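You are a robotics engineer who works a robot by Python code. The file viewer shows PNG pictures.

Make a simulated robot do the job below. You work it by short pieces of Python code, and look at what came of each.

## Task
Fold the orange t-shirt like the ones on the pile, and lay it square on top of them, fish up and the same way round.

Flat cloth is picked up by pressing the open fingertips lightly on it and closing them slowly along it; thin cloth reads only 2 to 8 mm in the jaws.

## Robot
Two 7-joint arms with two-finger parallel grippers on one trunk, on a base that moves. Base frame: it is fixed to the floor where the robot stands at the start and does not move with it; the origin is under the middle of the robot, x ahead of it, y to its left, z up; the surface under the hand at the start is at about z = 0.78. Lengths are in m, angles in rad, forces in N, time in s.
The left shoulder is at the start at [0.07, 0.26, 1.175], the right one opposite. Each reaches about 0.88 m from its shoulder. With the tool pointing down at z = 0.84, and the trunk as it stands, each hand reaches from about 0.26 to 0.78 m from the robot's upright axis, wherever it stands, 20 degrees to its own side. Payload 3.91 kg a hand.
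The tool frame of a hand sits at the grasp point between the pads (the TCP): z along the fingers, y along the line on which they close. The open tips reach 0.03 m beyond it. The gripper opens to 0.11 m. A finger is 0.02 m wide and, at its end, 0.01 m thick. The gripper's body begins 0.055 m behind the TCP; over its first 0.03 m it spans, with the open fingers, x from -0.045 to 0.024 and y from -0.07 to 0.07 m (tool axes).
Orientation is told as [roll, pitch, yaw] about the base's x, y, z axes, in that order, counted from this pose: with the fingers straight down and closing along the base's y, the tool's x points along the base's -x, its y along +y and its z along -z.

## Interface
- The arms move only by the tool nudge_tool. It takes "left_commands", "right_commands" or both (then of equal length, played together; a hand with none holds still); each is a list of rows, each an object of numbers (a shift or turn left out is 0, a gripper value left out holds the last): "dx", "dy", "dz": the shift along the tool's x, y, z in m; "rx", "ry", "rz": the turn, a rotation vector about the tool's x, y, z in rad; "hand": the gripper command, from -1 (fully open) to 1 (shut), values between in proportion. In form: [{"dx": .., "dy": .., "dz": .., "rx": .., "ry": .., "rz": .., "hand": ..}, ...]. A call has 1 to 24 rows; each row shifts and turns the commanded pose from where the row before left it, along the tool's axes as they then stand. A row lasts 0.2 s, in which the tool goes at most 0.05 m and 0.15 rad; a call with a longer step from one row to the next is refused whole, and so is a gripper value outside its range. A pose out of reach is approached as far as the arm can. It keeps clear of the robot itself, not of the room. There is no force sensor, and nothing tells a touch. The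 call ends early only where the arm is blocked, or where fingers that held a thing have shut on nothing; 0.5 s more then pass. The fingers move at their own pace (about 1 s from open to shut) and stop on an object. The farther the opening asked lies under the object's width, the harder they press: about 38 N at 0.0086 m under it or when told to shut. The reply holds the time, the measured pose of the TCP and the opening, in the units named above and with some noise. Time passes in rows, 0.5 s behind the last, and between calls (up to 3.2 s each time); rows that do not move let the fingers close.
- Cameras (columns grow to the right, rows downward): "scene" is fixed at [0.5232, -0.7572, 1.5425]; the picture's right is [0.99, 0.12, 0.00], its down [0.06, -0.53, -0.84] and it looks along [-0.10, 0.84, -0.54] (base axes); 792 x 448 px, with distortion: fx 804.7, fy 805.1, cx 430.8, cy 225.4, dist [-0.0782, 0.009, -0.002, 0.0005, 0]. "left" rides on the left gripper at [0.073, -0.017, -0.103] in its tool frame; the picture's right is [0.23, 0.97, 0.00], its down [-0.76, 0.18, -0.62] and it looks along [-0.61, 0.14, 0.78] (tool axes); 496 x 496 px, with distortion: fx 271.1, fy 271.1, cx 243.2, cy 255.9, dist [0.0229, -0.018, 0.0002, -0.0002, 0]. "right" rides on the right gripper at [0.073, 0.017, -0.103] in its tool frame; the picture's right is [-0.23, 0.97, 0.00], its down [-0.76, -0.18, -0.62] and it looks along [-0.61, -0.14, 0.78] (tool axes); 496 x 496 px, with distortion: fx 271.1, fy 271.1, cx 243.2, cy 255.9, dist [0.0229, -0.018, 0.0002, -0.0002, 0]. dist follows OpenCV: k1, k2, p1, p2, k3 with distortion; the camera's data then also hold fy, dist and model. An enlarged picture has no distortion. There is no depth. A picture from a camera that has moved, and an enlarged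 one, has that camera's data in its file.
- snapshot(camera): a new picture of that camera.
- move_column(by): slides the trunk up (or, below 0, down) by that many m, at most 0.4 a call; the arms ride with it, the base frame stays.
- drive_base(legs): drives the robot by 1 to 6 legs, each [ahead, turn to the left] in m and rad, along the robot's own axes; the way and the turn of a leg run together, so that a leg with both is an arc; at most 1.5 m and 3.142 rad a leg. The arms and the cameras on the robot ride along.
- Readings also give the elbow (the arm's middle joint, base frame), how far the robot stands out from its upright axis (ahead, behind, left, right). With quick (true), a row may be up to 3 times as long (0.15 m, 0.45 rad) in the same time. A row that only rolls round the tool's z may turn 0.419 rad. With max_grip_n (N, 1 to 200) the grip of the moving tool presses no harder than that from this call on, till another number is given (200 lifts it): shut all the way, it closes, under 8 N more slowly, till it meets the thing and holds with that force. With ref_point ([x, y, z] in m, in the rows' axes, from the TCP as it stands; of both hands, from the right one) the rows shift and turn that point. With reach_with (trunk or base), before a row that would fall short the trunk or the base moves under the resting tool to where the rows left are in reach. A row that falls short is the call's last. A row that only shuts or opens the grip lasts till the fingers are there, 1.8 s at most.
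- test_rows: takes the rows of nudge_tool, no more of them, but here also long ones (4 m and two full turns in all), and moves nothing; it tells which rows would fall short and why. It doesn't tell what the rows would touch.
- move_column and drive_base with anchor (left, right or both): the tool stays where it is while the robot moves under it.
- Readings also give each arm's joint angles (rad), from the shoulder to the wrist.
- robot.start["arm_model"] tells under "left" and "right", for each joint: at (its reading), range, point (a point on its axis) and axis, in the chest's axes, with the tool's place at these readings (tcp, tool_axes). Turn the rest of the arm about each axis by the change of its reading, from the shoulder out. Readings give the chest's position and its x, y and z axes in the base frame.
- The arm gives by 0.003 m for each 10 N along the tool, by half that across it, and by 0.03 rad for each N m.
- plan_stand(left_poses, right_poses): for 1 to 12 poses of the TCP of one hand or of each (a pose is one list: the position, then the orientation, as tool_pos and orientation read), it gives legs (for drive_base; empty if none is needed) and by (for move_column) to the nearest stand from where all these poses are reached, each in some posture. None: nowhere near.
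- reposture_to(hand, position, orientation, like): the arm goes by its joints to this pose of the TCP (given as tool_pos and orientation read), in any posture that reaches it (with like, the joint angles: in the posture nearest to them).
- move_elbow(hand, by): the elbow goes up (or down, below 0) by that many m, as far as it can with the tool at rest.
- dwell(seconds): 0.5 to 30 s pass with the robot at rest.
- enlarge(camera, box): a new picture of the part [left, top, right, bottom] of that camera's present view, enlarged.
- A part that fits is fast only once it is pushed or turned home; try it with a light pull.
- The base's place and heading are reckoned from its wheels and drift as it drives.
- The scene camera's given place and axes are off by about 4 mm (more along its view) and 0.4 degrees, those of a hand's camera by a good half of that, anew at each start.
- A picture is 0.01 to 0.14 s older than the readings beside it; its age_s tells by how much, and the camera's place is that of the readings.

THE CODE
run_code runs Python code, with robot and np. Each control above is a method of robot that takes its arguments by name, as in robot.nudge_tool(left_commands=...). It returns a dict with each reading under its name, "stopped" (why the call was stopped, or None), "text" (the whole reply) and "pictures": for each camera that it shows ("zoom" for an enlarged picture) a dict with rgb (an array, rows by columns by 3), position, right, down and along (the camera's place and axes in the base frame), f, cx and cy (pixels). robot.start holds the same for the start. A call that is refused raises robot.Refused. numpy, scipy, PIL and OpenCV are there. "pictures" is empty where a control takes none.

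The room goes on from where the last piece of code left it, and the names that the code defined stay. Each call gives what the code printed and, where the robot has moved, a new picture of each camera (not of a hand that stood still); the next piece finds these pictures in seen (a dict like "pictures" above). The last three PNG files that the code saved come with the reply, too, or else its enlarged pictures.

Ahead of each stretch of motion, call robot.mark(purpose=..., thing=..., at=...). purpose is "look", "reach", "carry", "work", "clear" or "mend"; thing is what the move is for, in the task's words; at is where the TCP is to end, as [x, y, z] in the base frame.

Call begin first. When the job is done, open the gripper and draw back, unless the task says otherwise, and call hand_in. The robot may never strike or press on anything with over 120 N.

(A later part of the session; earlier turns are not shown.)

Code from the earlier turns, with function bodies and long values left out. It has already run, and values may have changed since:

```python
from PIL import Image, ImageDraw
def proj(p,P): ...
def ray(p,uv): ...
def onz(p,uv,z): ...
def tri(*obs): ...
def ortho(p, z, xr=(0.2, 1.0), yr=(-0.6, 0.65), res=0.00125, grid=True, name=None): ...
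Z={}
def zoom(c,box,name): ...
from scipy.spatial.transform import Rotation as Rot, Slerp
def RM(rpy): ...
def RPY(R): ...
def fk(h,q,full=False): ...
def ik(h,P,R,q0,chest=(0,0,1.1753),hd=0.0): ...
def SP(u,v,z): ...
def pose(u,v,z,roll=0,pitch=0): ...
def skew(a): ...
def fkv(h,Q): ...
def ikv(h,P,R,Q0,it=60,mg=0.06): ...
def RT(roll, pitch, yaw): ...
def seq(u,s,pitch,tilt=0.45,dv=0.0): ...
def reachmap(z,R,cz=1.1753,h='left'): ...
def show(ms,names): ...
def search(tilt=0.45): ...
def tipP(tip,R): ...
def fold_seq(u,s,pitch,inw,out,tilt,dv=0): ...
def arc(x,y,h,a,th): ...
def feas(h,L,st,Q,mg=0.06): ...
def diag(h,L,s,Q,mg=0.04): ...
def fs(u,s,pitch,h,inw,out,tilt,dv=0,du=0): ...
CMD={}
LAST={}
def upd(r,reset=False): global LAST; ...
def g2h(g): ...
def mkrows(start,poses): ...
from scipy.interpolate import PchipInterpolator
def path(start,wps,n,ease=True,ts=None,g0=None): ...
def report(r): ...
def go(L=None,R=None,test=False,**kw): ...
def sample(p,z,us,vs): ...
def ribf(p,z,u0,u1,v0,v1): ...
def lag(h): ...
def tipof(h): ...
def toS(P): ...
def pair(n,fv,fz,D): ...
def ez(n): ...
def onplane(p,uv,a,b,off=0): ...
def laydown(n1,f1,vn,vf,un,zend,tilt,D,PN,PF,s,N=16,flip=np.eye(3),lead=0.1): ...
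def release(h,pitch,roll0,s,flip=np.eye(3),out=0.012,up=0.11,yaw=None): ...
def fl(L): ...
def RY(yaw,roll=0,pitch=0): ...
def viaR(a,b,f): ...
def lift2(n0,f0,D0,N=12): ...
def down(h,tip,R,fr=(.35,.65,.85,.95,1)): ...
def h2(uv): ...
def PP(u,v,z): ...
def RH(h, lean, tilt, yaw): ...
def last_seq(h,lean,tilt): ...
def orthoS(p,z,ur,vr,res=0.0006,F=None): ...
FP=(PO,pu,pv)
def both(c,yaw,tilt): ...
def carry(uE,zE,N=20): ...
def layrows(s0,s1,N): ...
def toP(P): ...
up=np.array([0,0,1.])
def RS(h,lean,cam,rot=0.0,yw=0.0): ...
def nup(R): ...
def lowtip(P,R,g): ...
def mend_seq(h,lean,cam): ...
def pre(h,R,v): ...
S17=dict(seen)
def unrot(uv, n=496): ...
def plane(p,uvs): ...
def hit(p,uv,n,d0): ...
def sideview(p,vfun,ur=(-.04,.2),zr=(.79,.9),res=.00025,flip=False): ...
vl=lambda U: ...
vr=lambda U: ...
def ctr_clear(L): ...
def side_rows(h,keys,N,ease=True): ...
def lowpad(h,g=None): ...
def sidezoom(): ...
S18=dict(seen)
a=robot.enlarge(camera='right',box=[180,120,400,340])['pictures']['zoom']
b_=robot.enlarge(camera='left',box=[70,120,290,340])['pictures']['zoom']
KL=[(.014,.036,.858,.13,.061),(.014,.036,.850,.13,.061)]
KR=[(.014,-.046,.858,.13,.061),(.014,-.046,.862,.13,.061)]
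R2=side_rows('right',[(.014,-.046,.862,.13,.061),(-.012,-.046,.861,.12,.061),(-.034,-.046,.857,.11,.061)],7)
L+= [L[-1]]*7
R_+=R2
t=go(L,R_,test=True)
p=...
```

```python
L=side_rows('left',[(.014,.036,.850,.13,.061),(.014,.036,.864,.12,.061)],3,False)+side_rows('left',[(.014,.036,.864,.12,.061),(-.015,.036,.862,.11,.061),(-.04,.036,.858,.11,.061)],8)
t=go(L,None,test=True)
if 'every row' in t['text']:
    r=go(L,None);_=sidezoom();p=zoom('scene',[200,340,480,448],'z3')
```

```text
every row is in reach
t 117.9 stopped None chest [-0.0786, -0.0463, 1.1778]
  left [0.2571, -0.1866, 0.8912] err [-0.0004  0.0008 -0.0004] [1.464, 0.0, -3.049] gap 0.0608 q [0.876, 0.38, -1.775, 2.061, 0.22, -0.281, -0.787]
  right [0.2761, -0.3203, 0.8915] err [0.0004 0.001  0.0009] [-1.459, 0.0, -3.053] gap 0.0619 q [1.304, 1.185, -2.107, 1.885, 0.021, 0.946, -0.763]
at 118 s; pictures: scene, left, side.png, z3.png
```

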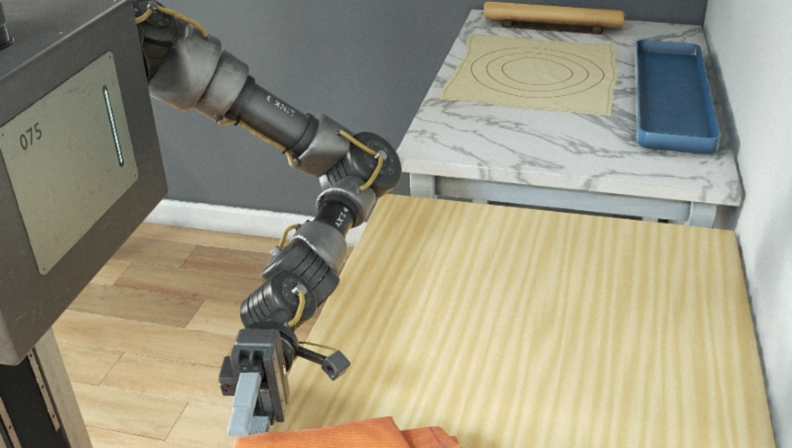

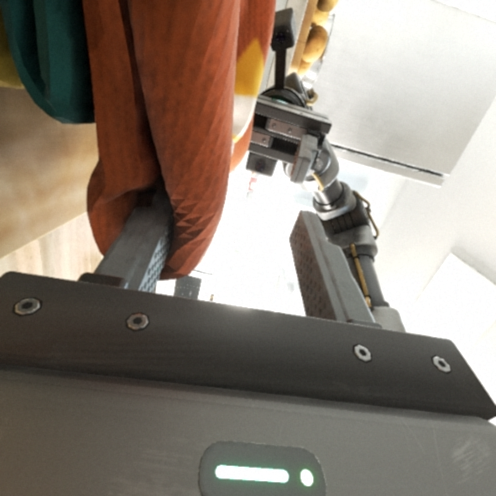

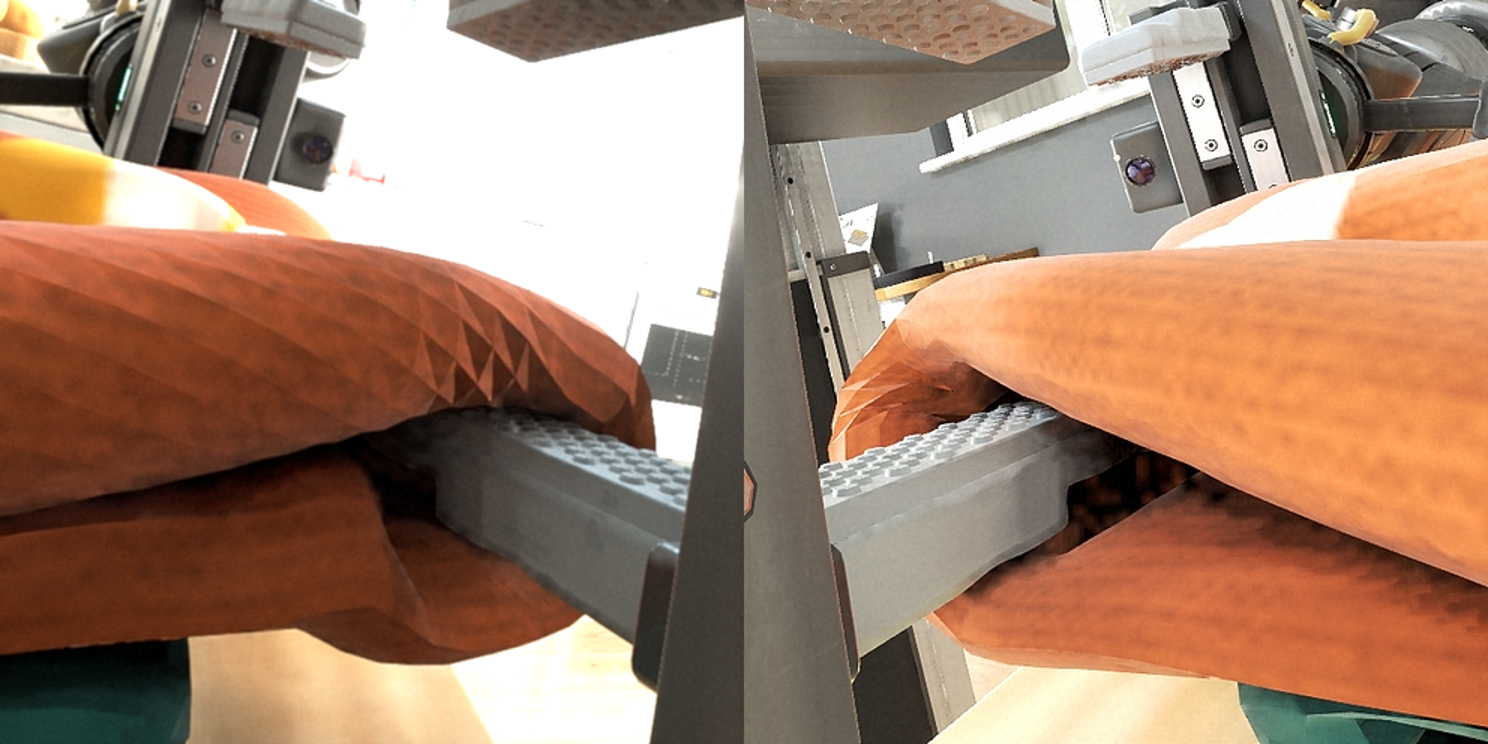

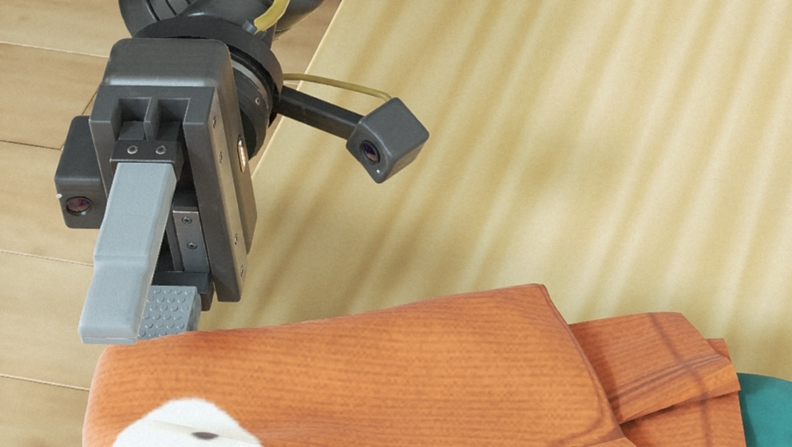

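```python
print('corner/hem',[np.round(toP(x),3) for x in onz(Z['z3'],[(543,285),(110,347)],.868)],[np.round(toP(x),3) for x in onz(Z['z3'],[(680,314),(738,385)],.845)])
arcK=[(-.037,.858),(-.022,.92),(.025,1.0),(.095,1.075),(.18,1.135),(.21,1.15)]
KL=[(u if i else -.04,.036,z,.11,.061) for i,(u,z) in enumerate(arcK)];KR=[(u if i else -.034,-.046,z if i else .857,.11,.061) for i,(u,z) in enumerate(arcK)]
L=side_rows('left',KL,20);R_=side_rows('right',KR,20)
print(ctr_clear(R_))
t=go(L,R_,test=True)
robot.mark(purpose='mend',thing='orange t-shirt, hang it over the fingers to straighten the flaps',at=[float(x) for x in L[-1][0]])
if 'every row' in t['text']:
    r=go(L,R_)
    P19={c:robot.snapshot(camera=c)['pictures'][c] for c in ('left','right')}
    Image.fromarray(np.hstack([np.rot90(P19['left']['rgb'],1),np.rot90(P19['right']['rgb'],-1)])).resize((1488,744),Image.BICUBIC).save('side.png')
    zoom('scene',[340,200,700,448],'z3')
```

```text
corner/hem [array([0.111, 0.125, 0.868]), array([-0.058,  0.087,  0.868])] [array([0.167, 0.132, 0.845]), array([0.191, 0.095, 0.845])]
0.083
every row is in reach
t 123.0 stopped None chest [-0.0783, -0.0463, 1.1839]
  left [0.5057, -0.163, 1.1836] err [-0.0008  0.0018 -0.    ] [1.464, -0.002, -3.049] gap 0.0608 q [1.588, 0.412, -1.496, 1.639, -0.183, 0.197, 0.002]
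  right [0.5196, -0.2999, 1.1842] err [ 0.0009 -0.0008  0.0006] [-1.466, -0.002, -3.053] gap 0.0619 q [1.684, 0.826, -1.698, 1.297, -0.052, 1.25, -0.04]
at 124 s; pictures: scene, right, left, side.png, z3.png
```

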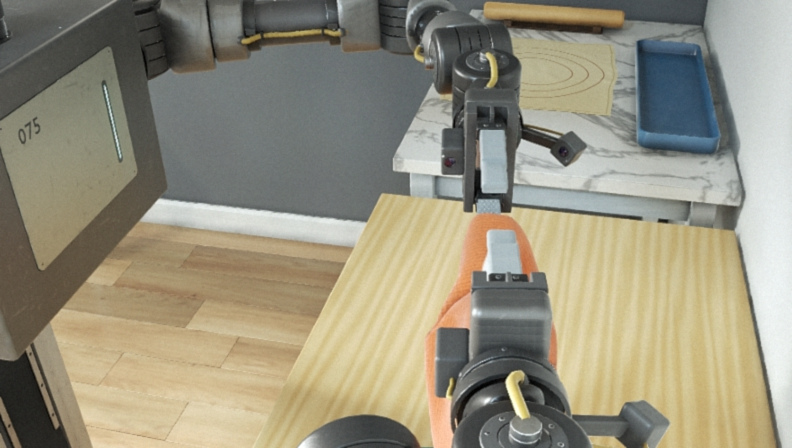

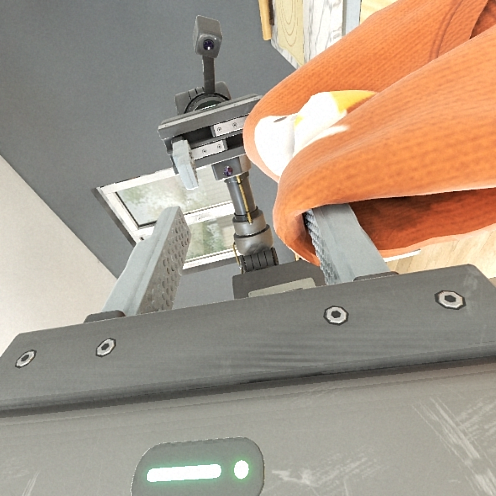

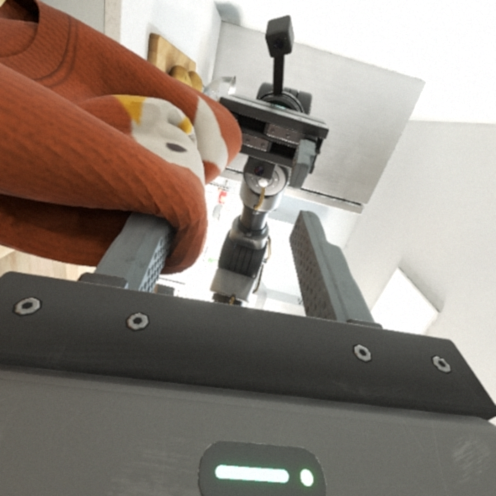

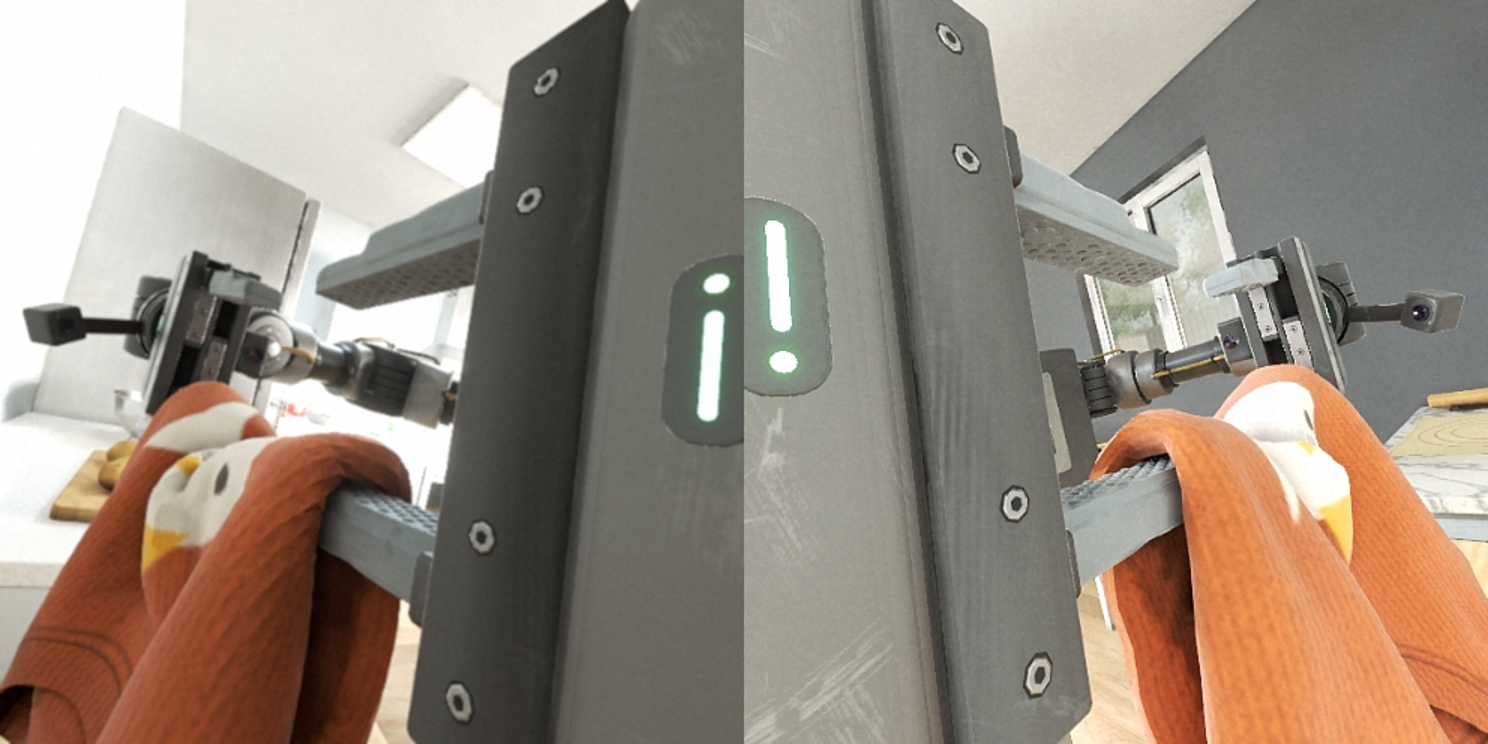

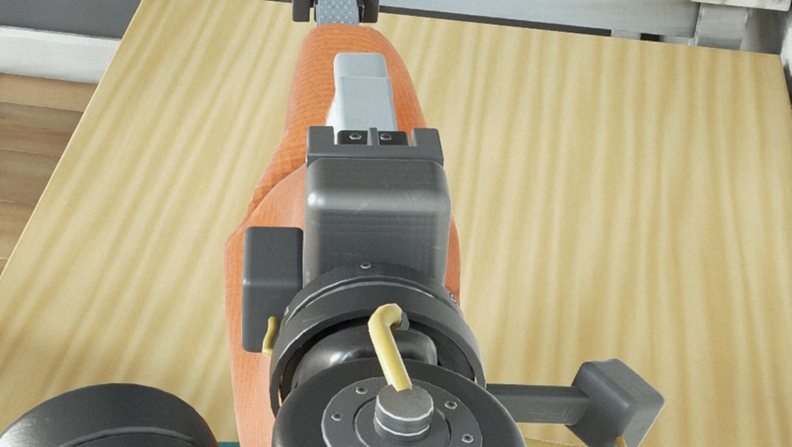

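```python
L=side_rows('left',[(.21,.036,1.15,.11,.061),(.21,.046,1.15,-.02,.061)],5);R_=side_rows('right',[(.21,-.046,1.15,.11,.061),(.21,-.056,1.15,-.02,.061)],5)
t=go(L,R_,test=True)
def widepair():
    P={c:robot.snapshot(camera=c)['pictures'][c] for c in ('left','right')}
    Image.fromarray(np.hstack([np.clip(np.rot90(P['left']['rgb'],1)*1.2,0,255).astype(np.uint8),np.rot90(P['right']['rgb'],-1)])).resize((1488,744),Image.BICUBIC).save('side.png');return P
if 'every row' in t['text']:
    r=go(L,R_);P20=widepair()
```

```text
every row is in reach
t 125.9 stopped None chest [-0.0784, -0.0462, 1.1839]
  left [0.5045, -0.1488, 1.1795] err [-0.0007  0.0019 -0.0004] [1.594, 0.002, -3.049] gap 0.0608 q [1.491, 0.45, -1.464, 1.67, -0.068, 0.204, -0.065]
  right [0.5203, -0.3134, 1.1809] err [ 0.0003 -0.0002  0.001 ] [-1.597, -0.005, -3.053] gap 0.0619 q [1.538, 0.84, -1.539, 1.267, 0.01, 1.29, 0.009]
at 126 s; pictures: scene, right, left, side.png
```

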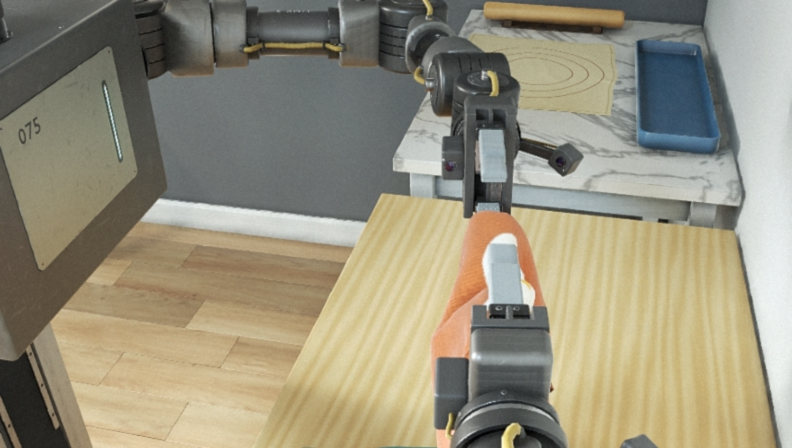

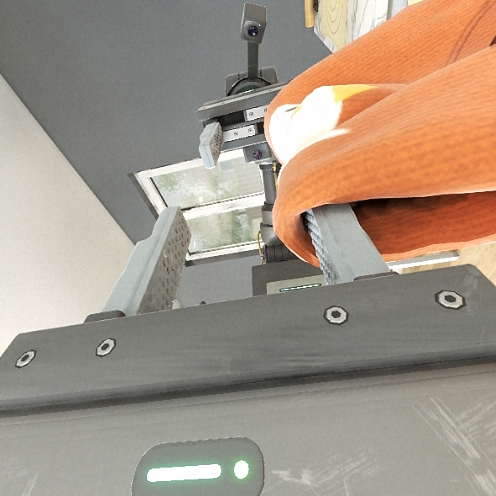

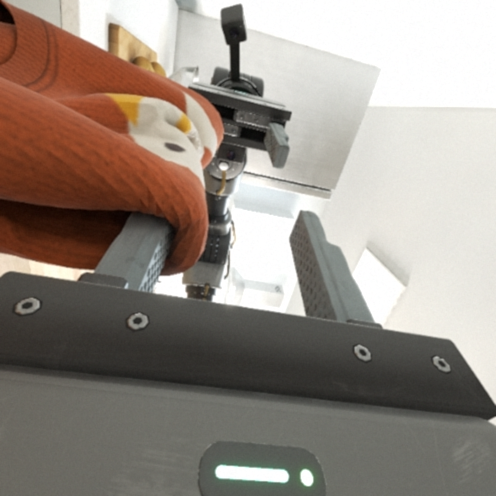

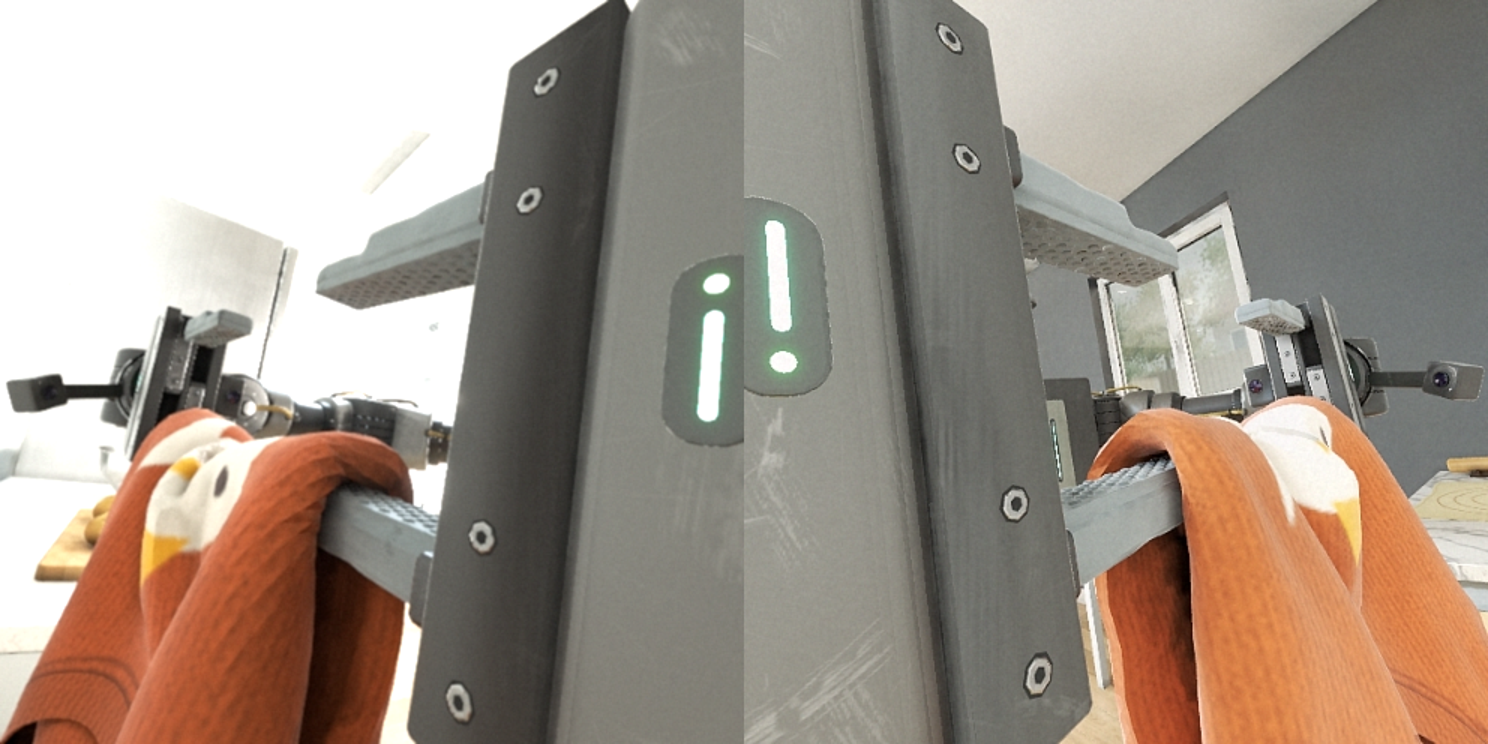

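```python
VL,VR=.046,-.056
def both_side(keys,N,ease=True,dv=0):
    return side_rows('left',[(u,VL+dv,z,ln,g) for u,z,ln,g in keys],N,ease),side_rows('right',[(u,VR+dv,z,ln,g) for u,z,ln,g in keys],N,ease)
L=[];R_=[]
for g in (.05,.04,.03,.02,.012,.004):
    for h,v,Lx in (('left',VL,L),('right',VR,R_)):
        R=RS(h,-.02,1);Lx.append((lowtip(PP(.21,v,1.15),R,g),R,g))
L1,R1=both_side([(.21,1.15,-.02,.004),(.29,1.14,-.02,.004),(.315,1.10,0,.004)],10)
L2,R2=both_side([(.315,1.10,0,.004),(.222,1.092,0,.004),(.16,1.085,0.01,.004),(.11,1.068,.02,.004)],13)
strip=lambda X:[w[:2] for w in X]
L1,R1,L2,R2=map(strip,(L1,R1,L2,R2))
print(ctr_clear(R_+R1+R2))
t=go(L+L1[1::2]+L2[::2],R_+R1[1::2]+R2[::2],test=True)
if 'every row' in t['text']:
    robot.mark(purpose='mend',thing='orange t-shirt, lay it on the pile again',at=[float(x) for x in L2[-1][0]])
    r=go(L+L1,R_+R1);P21=widepair()
```

```text
0.16
every row is in reach
t 130.9 stopped None chest [-0.0783, -0.0463, 1.1834]
  left [0.6092, -0.1403, 1.1021] err [-0.0006  0.0015  0.0001] [1.578, 0.0, -3.053] gap 0.005 q [1.421, 0.3, -1.548, 1.143, 0.007, 0.586, -0.141]
  right [0.6219, -0.3033, 1.1074] err [-0.0026 -0.0002  0.0054] [-1.578, -0.003, -3.053] gap 0.005 q [1.457, 0.295, -1.581, 0.183, 0.0, 1.827, -0.113]
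at 131 s; pictures: scene, right, left, side.png
```

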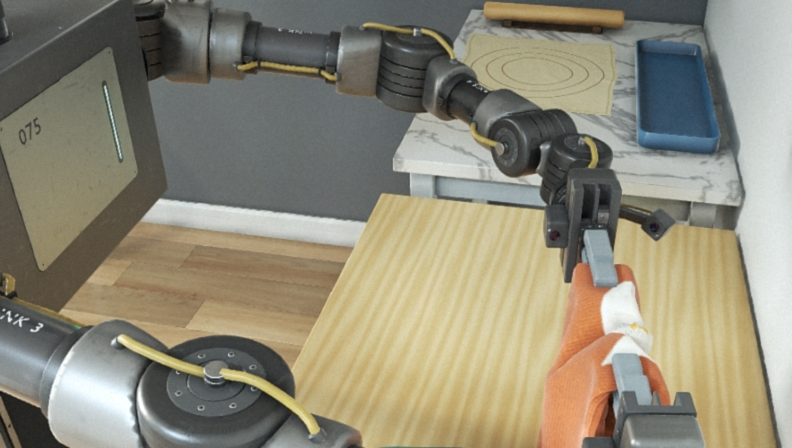

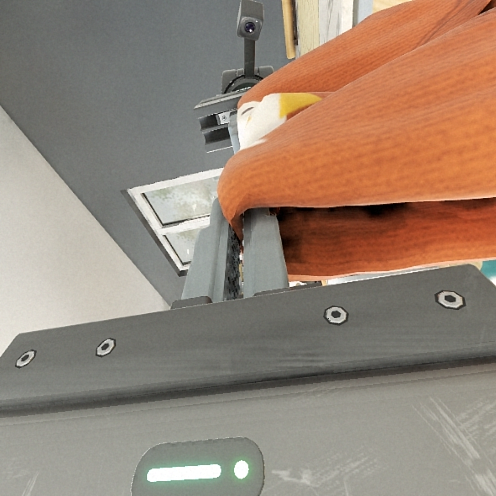

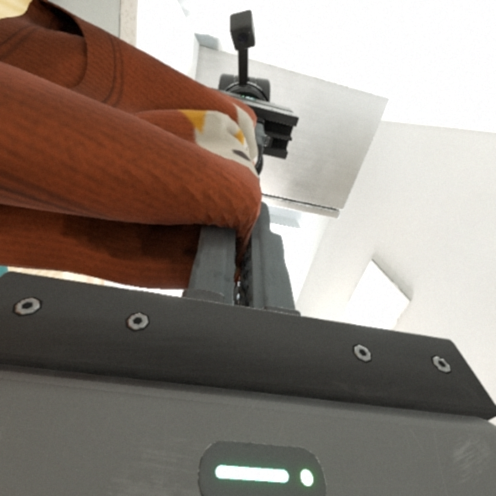

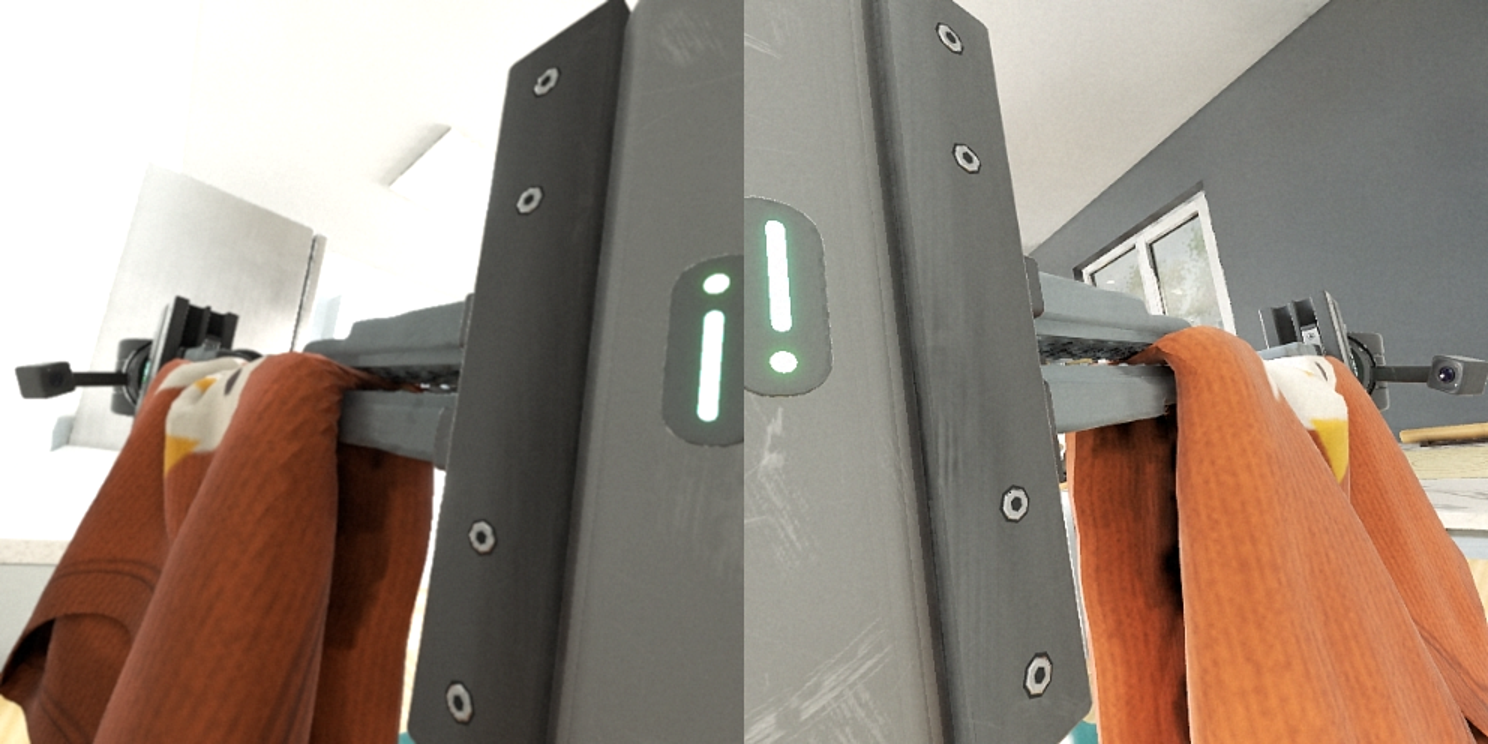

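```python
print(LAST['chest axes'][2])
L3,R3=both_side([(.11,1.068,.02,.004),(.088,1.02,.03,.004),(.07,.975,.05,.004)],8)
L3,R3=strip(L3),strip(R3)
print(ctr_clear(R2+R3))
t=go(L2+L3,R2+R3,test=True)
if 'every row' in t['text']:
    r=go(L2+L3,R2+R3);P22=widepair()
```

```text
[0.0004, -0.0002, 1.0]
0.108
every row is in reach
t 136.5 stopped None chest [-0.0784, -0.0463, 1.1847]
  left [0.3653, -0.1626, 0.9781] err [-0.0005  0.0015 -0.0004] [1.525, 0.005, -3.054] gap 0.005 q [1.119, 0.464, -1.672, 1.969, 0.117, -0.079, -0.494]
  right [0.3776, -0.3236, 0.9845] err [-0.0029  0.0016  0.006 ] [-1.525, -0.002, -3.054] gap 0.005 q [1.314, 1.107, -1.796, 1.705, -0.009, 1.091, -0.473]
at 137 s; pictures: scene, right, left, side.png
```

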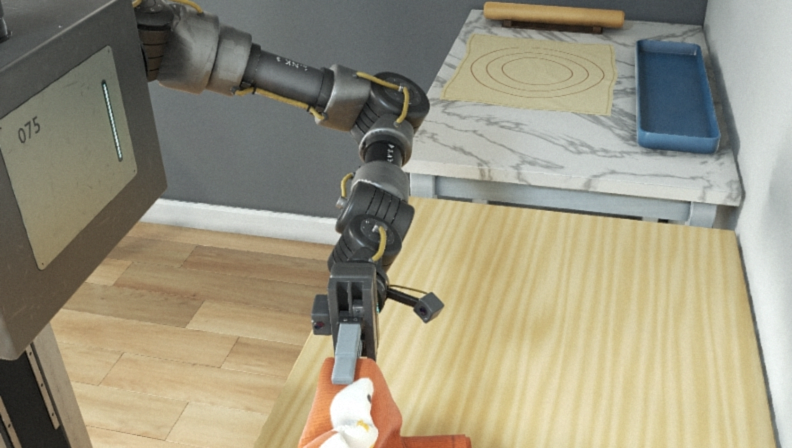

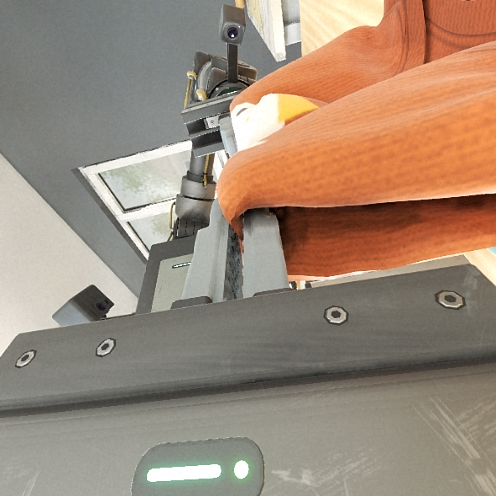

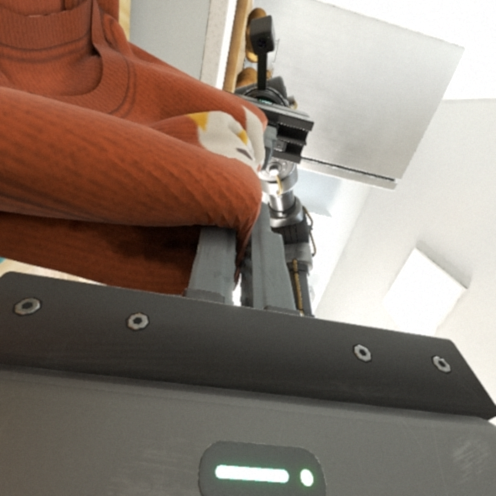

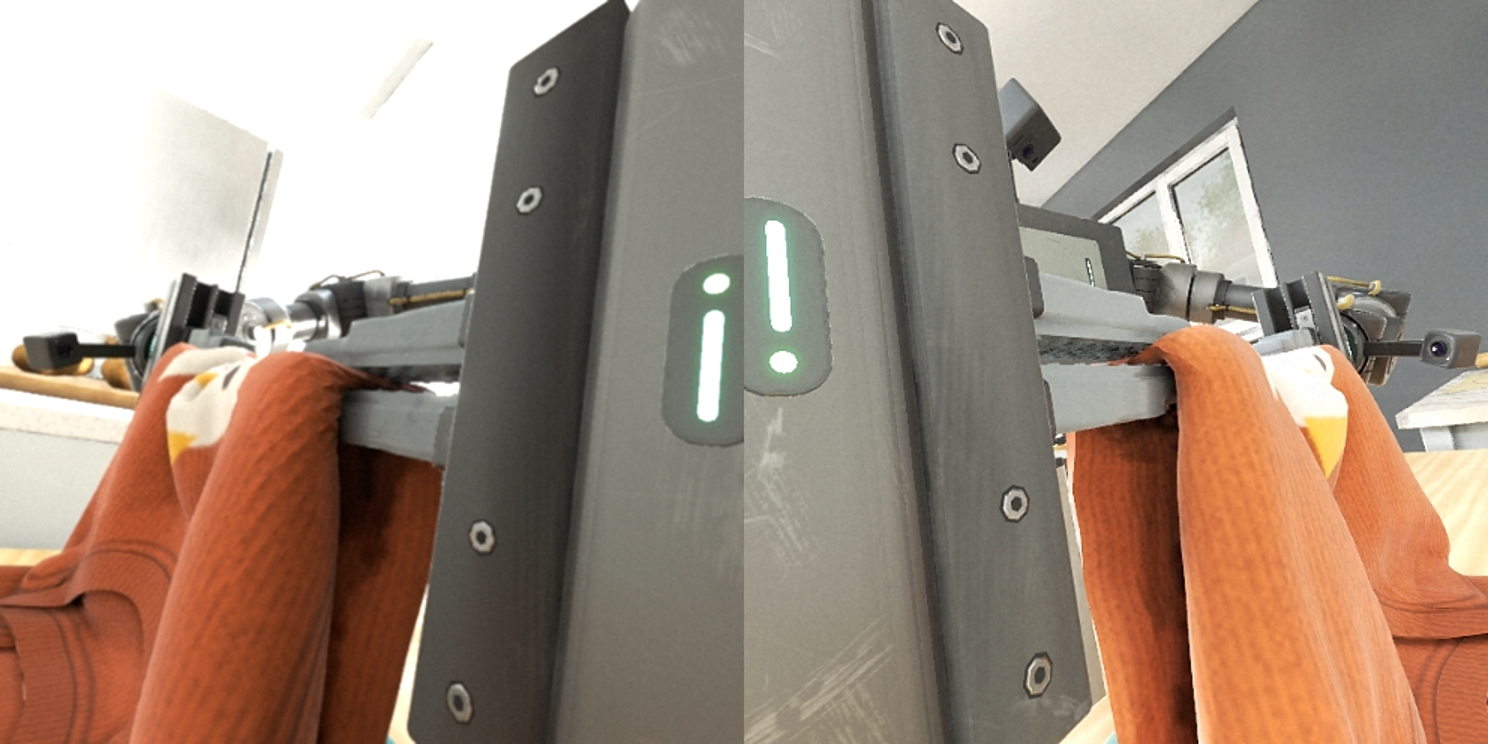

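```python
CMD['right']=(np.array(LAST['right_tool_pos'])-[0.0003,0.0005,0.0006],CMD['right'][1])
p=zoom('scene',[280,350,500,448],'z3')
a=robot.enlarge(camera='left',box=[0,0,200,200])['pictures']['zoom'];b_=robot.enlarge(camera='right',box=[296,0,496,200])['pictures']['zoom']
Image.fromarray(np.hstack([np.clip(np.rot90(a['rgb'],1)*1.5,0,255).astype(np.uint8),np.rot90(b_['rgb'],-1)])).resize((1488,744),Image.BICUBIC).save('side.png')
Image.fromarray(np.hstack([orthoS(q,.85,(-.06,.32),(-.17,.17),.0007,FP) for q in (p,P22['left'],P22['right'])])).save('cmp1.png')
```

```text
at 137 s; pictures: z3.png, side.png, cmp1.png
```

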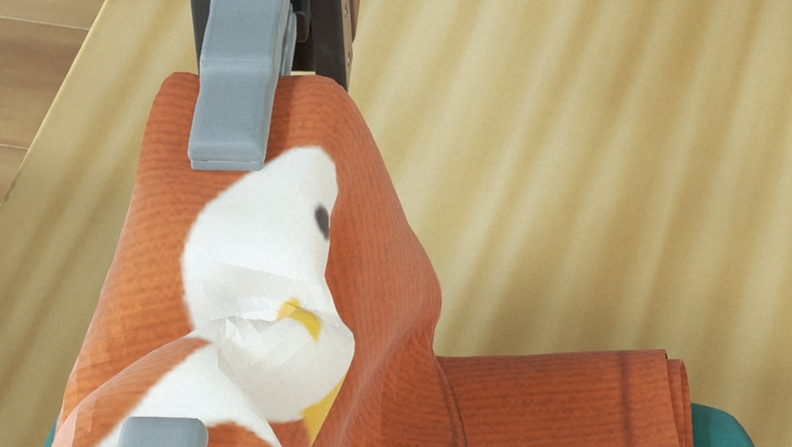

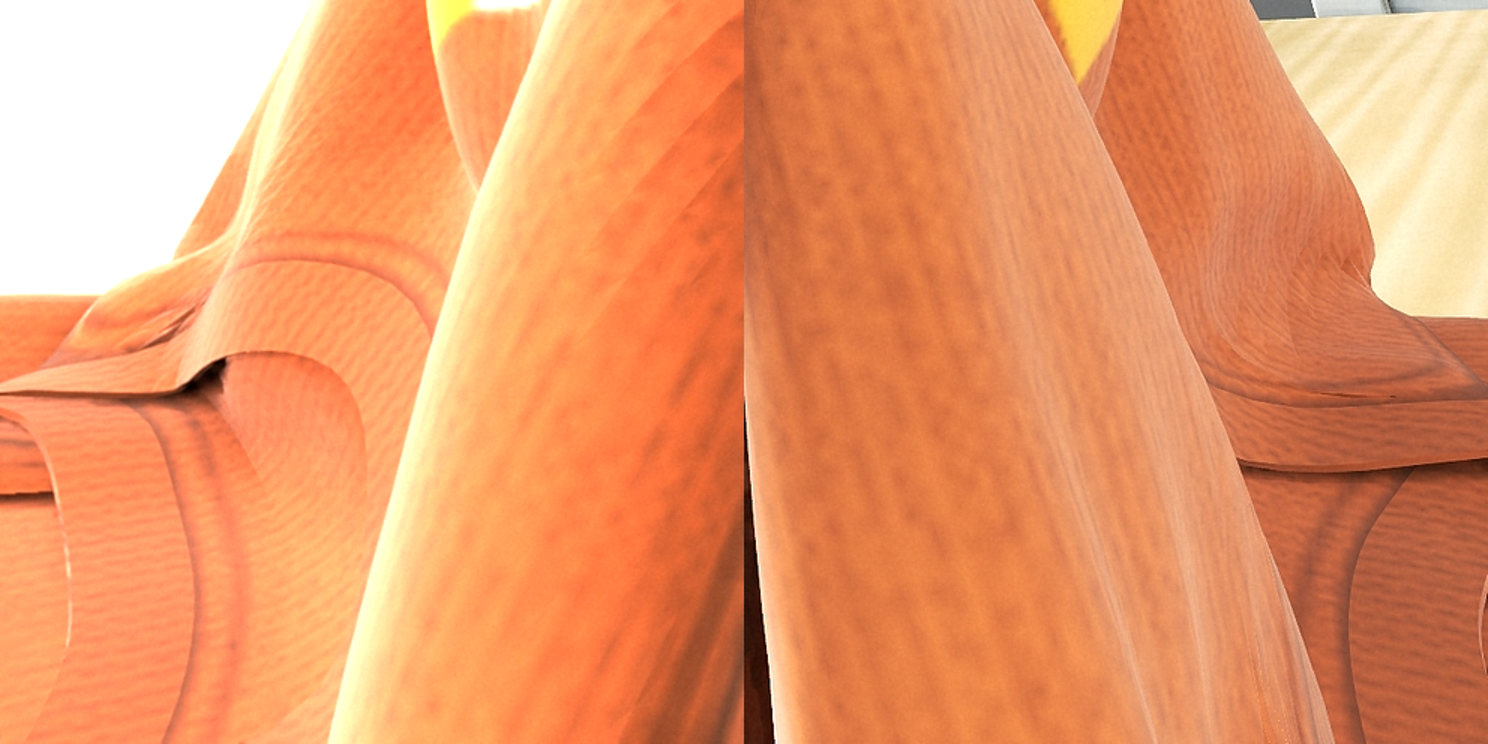

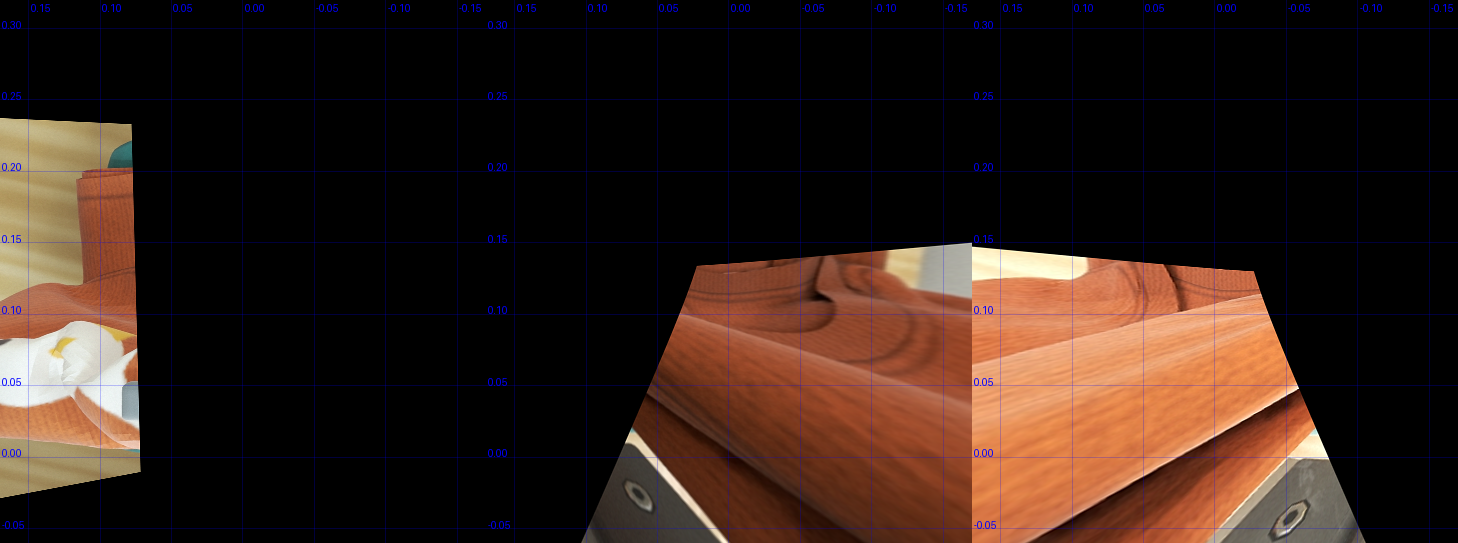

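```python
def two(keys,N,ease=True):
    return ([w[:2] for w in side_rows('left',[(u,VL+sp,z,ln,.004) for u,z,ln,sp in keys],N,ease)],[w[:2] for w in side_rows('right',[(u,VR-sp,z,ln,.004) for u,z,ln,sp in keys],N,ease)])
L,R_=two([(.07,.975,.05,0),(.028,.925,.09,.004),(0.0,.885,.13,.006),(-.002,.870,.15,.006)],11)
Lf,Rf=two([(-.002,.870,.15,.006),(.05,.866,.15,.006)],6)
print([ctr_clear([w]) for w in R_+Rf])
t=go(L+Lf,R_+Rf,test=True)
```

```text
[np.float64(0.107), np.float64(0.105), np.float64(0.103), np.float64(0.102), np.float64(0.101), np.float64(0.094), np.float64(0.087), np.float64(0.081), np.float64(0.076), np.float64(0.072), np.float64(0.07), np.float64(0.07), np.float64(0.071), np.float64(0.072), np.float64(0.073), np.float64(0.074), np.float64(0.074)]
every row is in reach
at 137 s; pictures: scene
```

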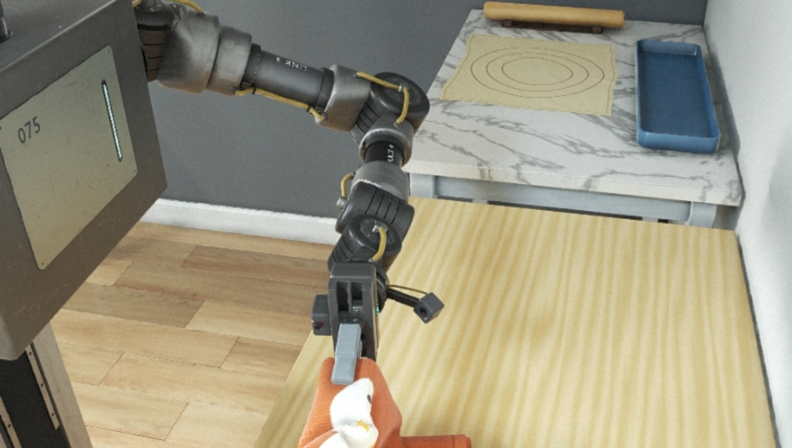

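```python
L,R_=two([(.07,.975,.05,0),(.028,.925,.15,.004),(0.0,.883,.25,.006),(-.002,.867,.29,.006)],11)
Lf,Rf=two([(-.002,.867,.29,.006),(.05,.864,.29,.006)],7)
print(min(ctr_clear([w]) for w in R_+Rf))
t=go(L+Lf,R_+Rf,test=True)
if 'every row' in t['text']:
    r=go(L+Lf,R_+Rf);print(r['chest axes'][2]);P23=widepair();p=zoom('scene',[250,350,530,448],'z3')
```

```text
0.098
every row is in reach
t 141.8 stopped None chest [-0.0791, -0.0462, 1.1774]
  left [0.3446, -0.1604, 0.8746] err [-0.0009  0.0012  0.0001] [1.283, 0.0, -3.049] gap 0.005 q [1.087, 0.429, -1.773, 1.92, 0.014, -0.187, -0.522]
  right [0.3608, -0.3303, 0.8744] err [-0.0002  0.001  -0.0001] [-1.288, 0.0, -3.053] gap 0.005 q [1.33, 1.049, -1.962, 1.651, -0.216, 0.953, -0.778]
[-0.0004, -0.0001, 1.0]
at 142 s; pictures: scene, right, left, side.png, z3.png
```

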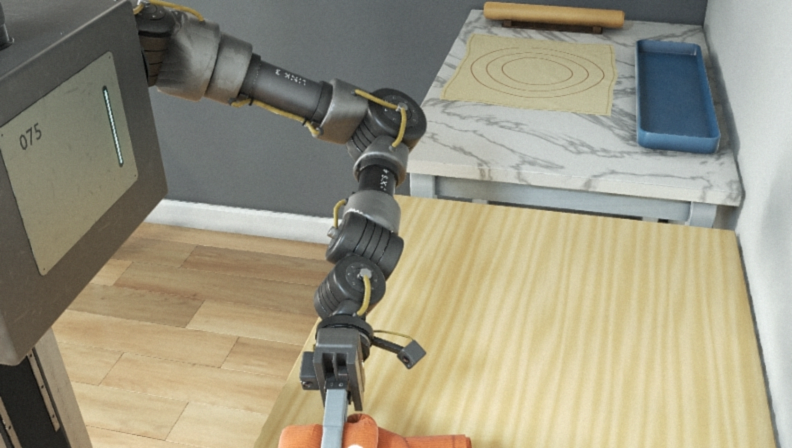

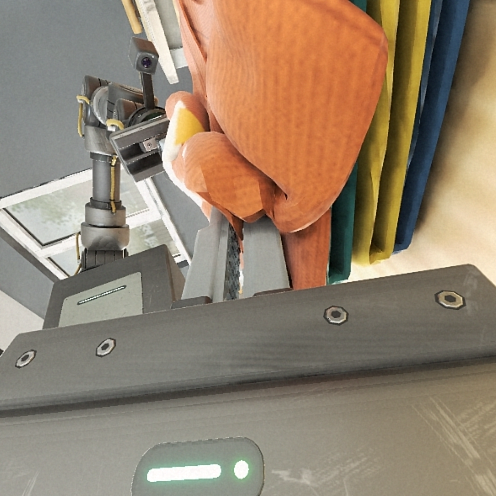

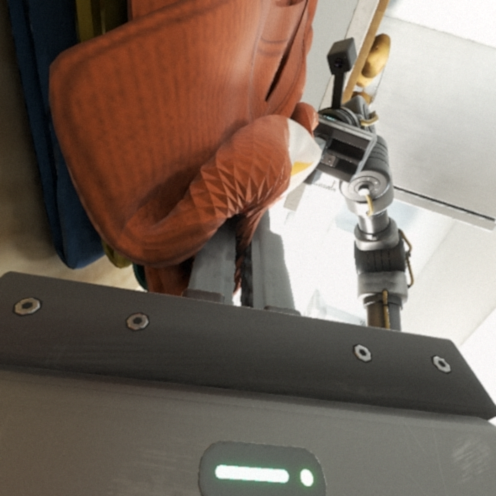

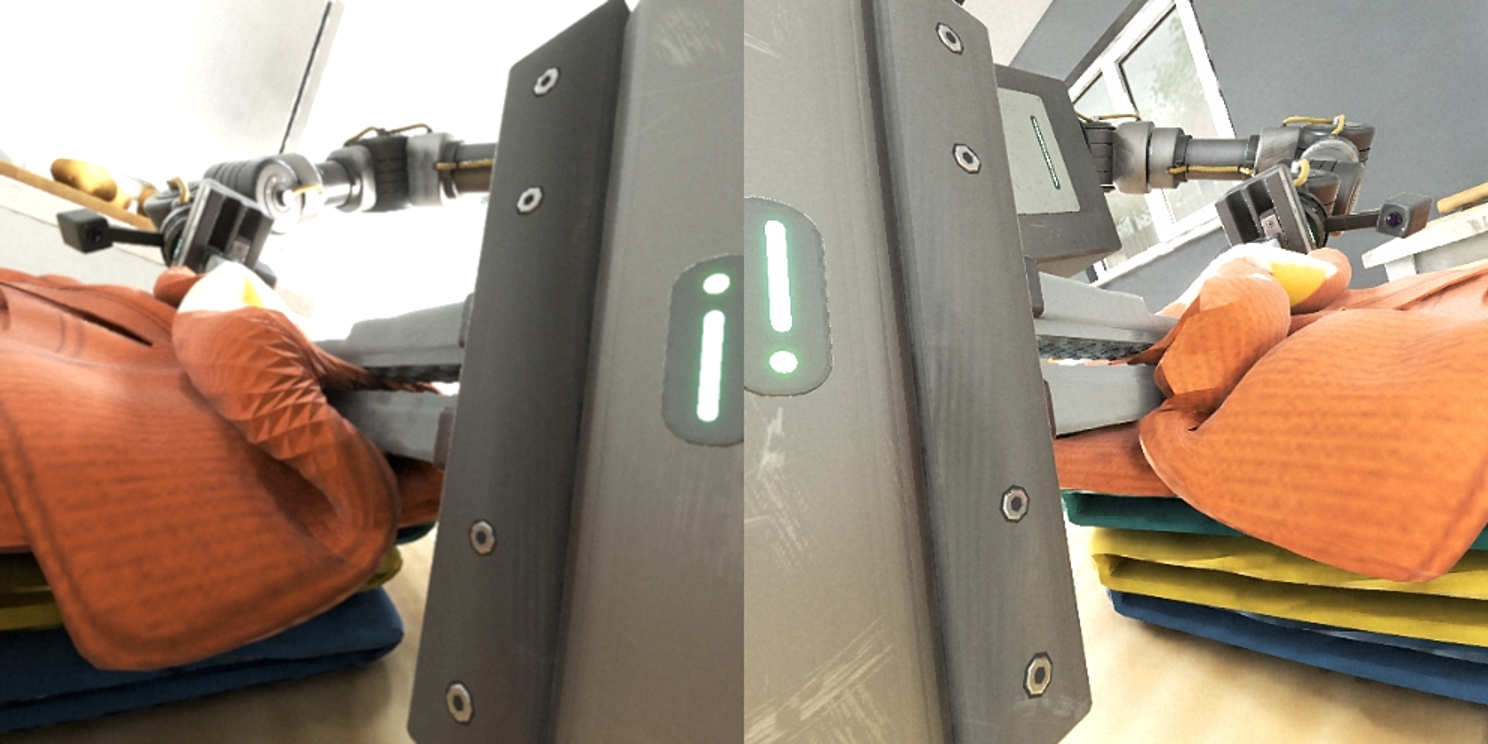

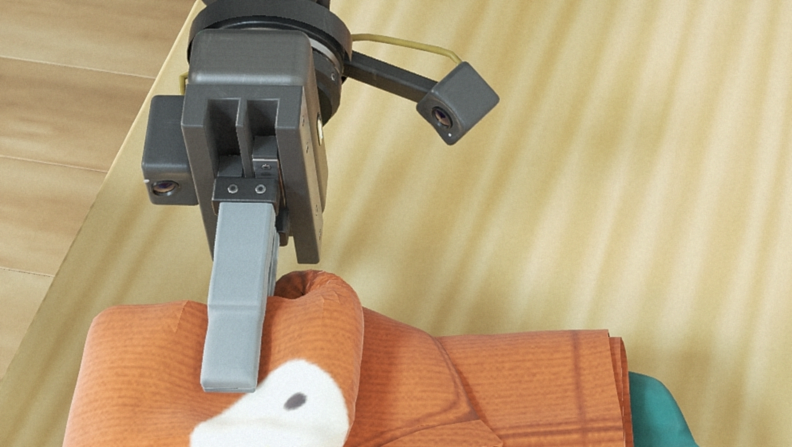

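```python
def frame(o,yaw): return (np.array(o,float),np.array([np.cos(yaw),np.sin(yaw)]),np.array([-np.sin(yaw),np.cos(yaw)]),yaw)
def FPt(F,u,v,z): return np.r_[F[0]+u*F[1]+v*F[2],z]
def toF(F,P): d=np.array(P[:2])-F[0];return np.array([d@F[1],d@F[2],P[2]])
def RSF(F,h,lean,rot=0.0):
    s=1 if h=='left' else -1;a=np.r_[F[1],0];b=np.r_[F[2],0]
    z=-s*b*np.cos(lean)-up*np.sin(lean);R=np.stack([a,np.cross(z,a),z],1)
    return Rot.from_rotvec(-b*rot).as_matrix()@R
def hang_rows(F,keys,N,ease=True,vc=0.0,grip=False):
    # keys: u, z, lean, rot, half spread, gap
    K=np.array(keys,float);s=np.r_[0,np.cumsum(np.linalg.norm(np.diff(K[:,[0,1,4]],axis=0),axis=1)+0.12*np.linalg.norm(np.diff(K[:,2:4],axis=0),axis=1)+np.abs(np.diff(K[:,5]))+1e-5)]
    f=PchipInterpolator(s/s[-1],K);out={'left':[],'right':[]}
    for t in (ez(N) if ease else np.arange(1,N+1)/N):
        u,z,ln,ro,hs,g=f(min(t,1))
        for h,sg in (('left',1),('right',-1)):
            R=RSF(F,h,ln,ro);w=(lowtip(FPt(F,u,vc+sg*hs,z),R,g),R);out[h].append(w+((g,) if grip else ()))
    return out['left'],out['right']
bx,by,bh=arc(-0.078,-0.046,-0.054,0.2,0.354);print(bx,by,bh)
FT=frame((bx,by),bh)
for u0 in (.70,.68,.66):
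    keys=[(u0,1.12,0,.6,.057,.004),(u0,1.075,0,.6,.057,.004),(u0-.1,1.05,0,.6,.057,.004),(u0-.2,.93,.25,.5,.057,.004),(u0-.29,.82,.65,0,.057,.004),(u0-.29,.83,1.05,0,.057,.03)]
    L,R_=hang_rows(FT,keys,8,False,.02)
    for h,X,Q in (('left',L,[1.4,.3,-1.5,1.1,0,.6,.4]),('right',R_,[1.45,.4,-1.6,.6,0,1.6,.4])):
        Q=np.array(Q);E=[];C=Rot.from_euler('z',bh).as_matrix()
        for w in X:
            Q,e=ikv(h,(C.T@(w[0]-np.array([bx,by,1.178])))[None],(C.T@w[1])[None],Q,it=50,mg=.03);Q=Q[0];E.append(e[0])
        print(u0,h,np.round(E,3),np.round(Q,2))
```

```text
0.11945421835449103 -0.021589906703978298 0.3
0.7 left [0. 0. 0. 0. 0. 0. 0. 0.] [ 1.92  0.31 -2.53  2.17 -0.15 -0.14 -0.02]
0.7 right [0. 0. 0. 0. 0. 0. 0. 0.] [ 1.91  0.19 -2.51  2.13 -0.14 -0.16  0.08]
0.68 left [0. 0. 0. 0. 0. 0. 0. 0.] [ 1.91  0.31 -2.53  2.23 -0.15 -0.21 -0.01]
0.68 right [0. 0. 0. 0. 0. 0. 0. 0.] [ 1.91  0.18 -2.5   2.19 -0.14 -0.23  0.09]
0.66 left [0. 0. 0. 0. 0. 0. 0. 0.] [ 1.89  0.32 -2.5   2.29 -0.19 -0.28 -0.  ]
0.66 right [0. 0. 0. 0. 0. 0. 0. 0.] [ 1.91  0.17 -2.51  2.25 -0.13 -0.3   0.11]
at 142 s; pictures: none, as the robot has not moved
```

```python
import inspect
from PIL import Image
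ims={c:robot.snapshot(camera=c)['pictures'][c] for c in ['scene','left','right']}
for c in ims: Image.fromarray(ims[c]['rgb']).save(f'/tmp/s_{c}.png')
print({k:v for k,v in LAST.items() if k not in ('pictures','text')})
```

```text
{'stopped': None, 'clock': 141.8, 'left_tool_pos': [0.3446, -0.1604, 0.8746], 'left_orientation': [1.283, 0.0, -3.049], 'left_finger_gap': 0.005, 'left_joint angles': [1.087, 0.429, -1.773, 1.92, 0.014, -0.187, -0.522], 'left_elbow': [0.325, 0.322, 1.006], 'right_tool_pos': [0.3608, -0.3303, 0.8744], 'right_orientation': [-1.288, 0.0, -3.053], 'right_finger_gap': 0.005, 'right_joint angles': [1.33, 1.049, -1.962, 1.651, -0.216, 0.953, -0.778], 'right_elbow': [0.164, -0.634, 1.115], "left joints allow a turn about the tool's z of": [2.618, -3.665], "right joints allow a turn about the tool's z of": [4.189, -2.443], 'trunk travel left (down, up)': [-0.687, 0.253], 'robot x, y, heading': [-0.0761, -0.044, -0.053], 'stands out': [0.57, 0.28, 0.46, 0.65], 'chest position': [-0.0791, -0.0462, 1.1774], 'chest axes': [[0.9984, -0.0557, 0.0004], [0.0557, 0.9984, 0.0001], [-0.0004, -0.0001, 1.0]]}
at 142 s; pictures: s_scene.png, s_left.png, s_right.png
```

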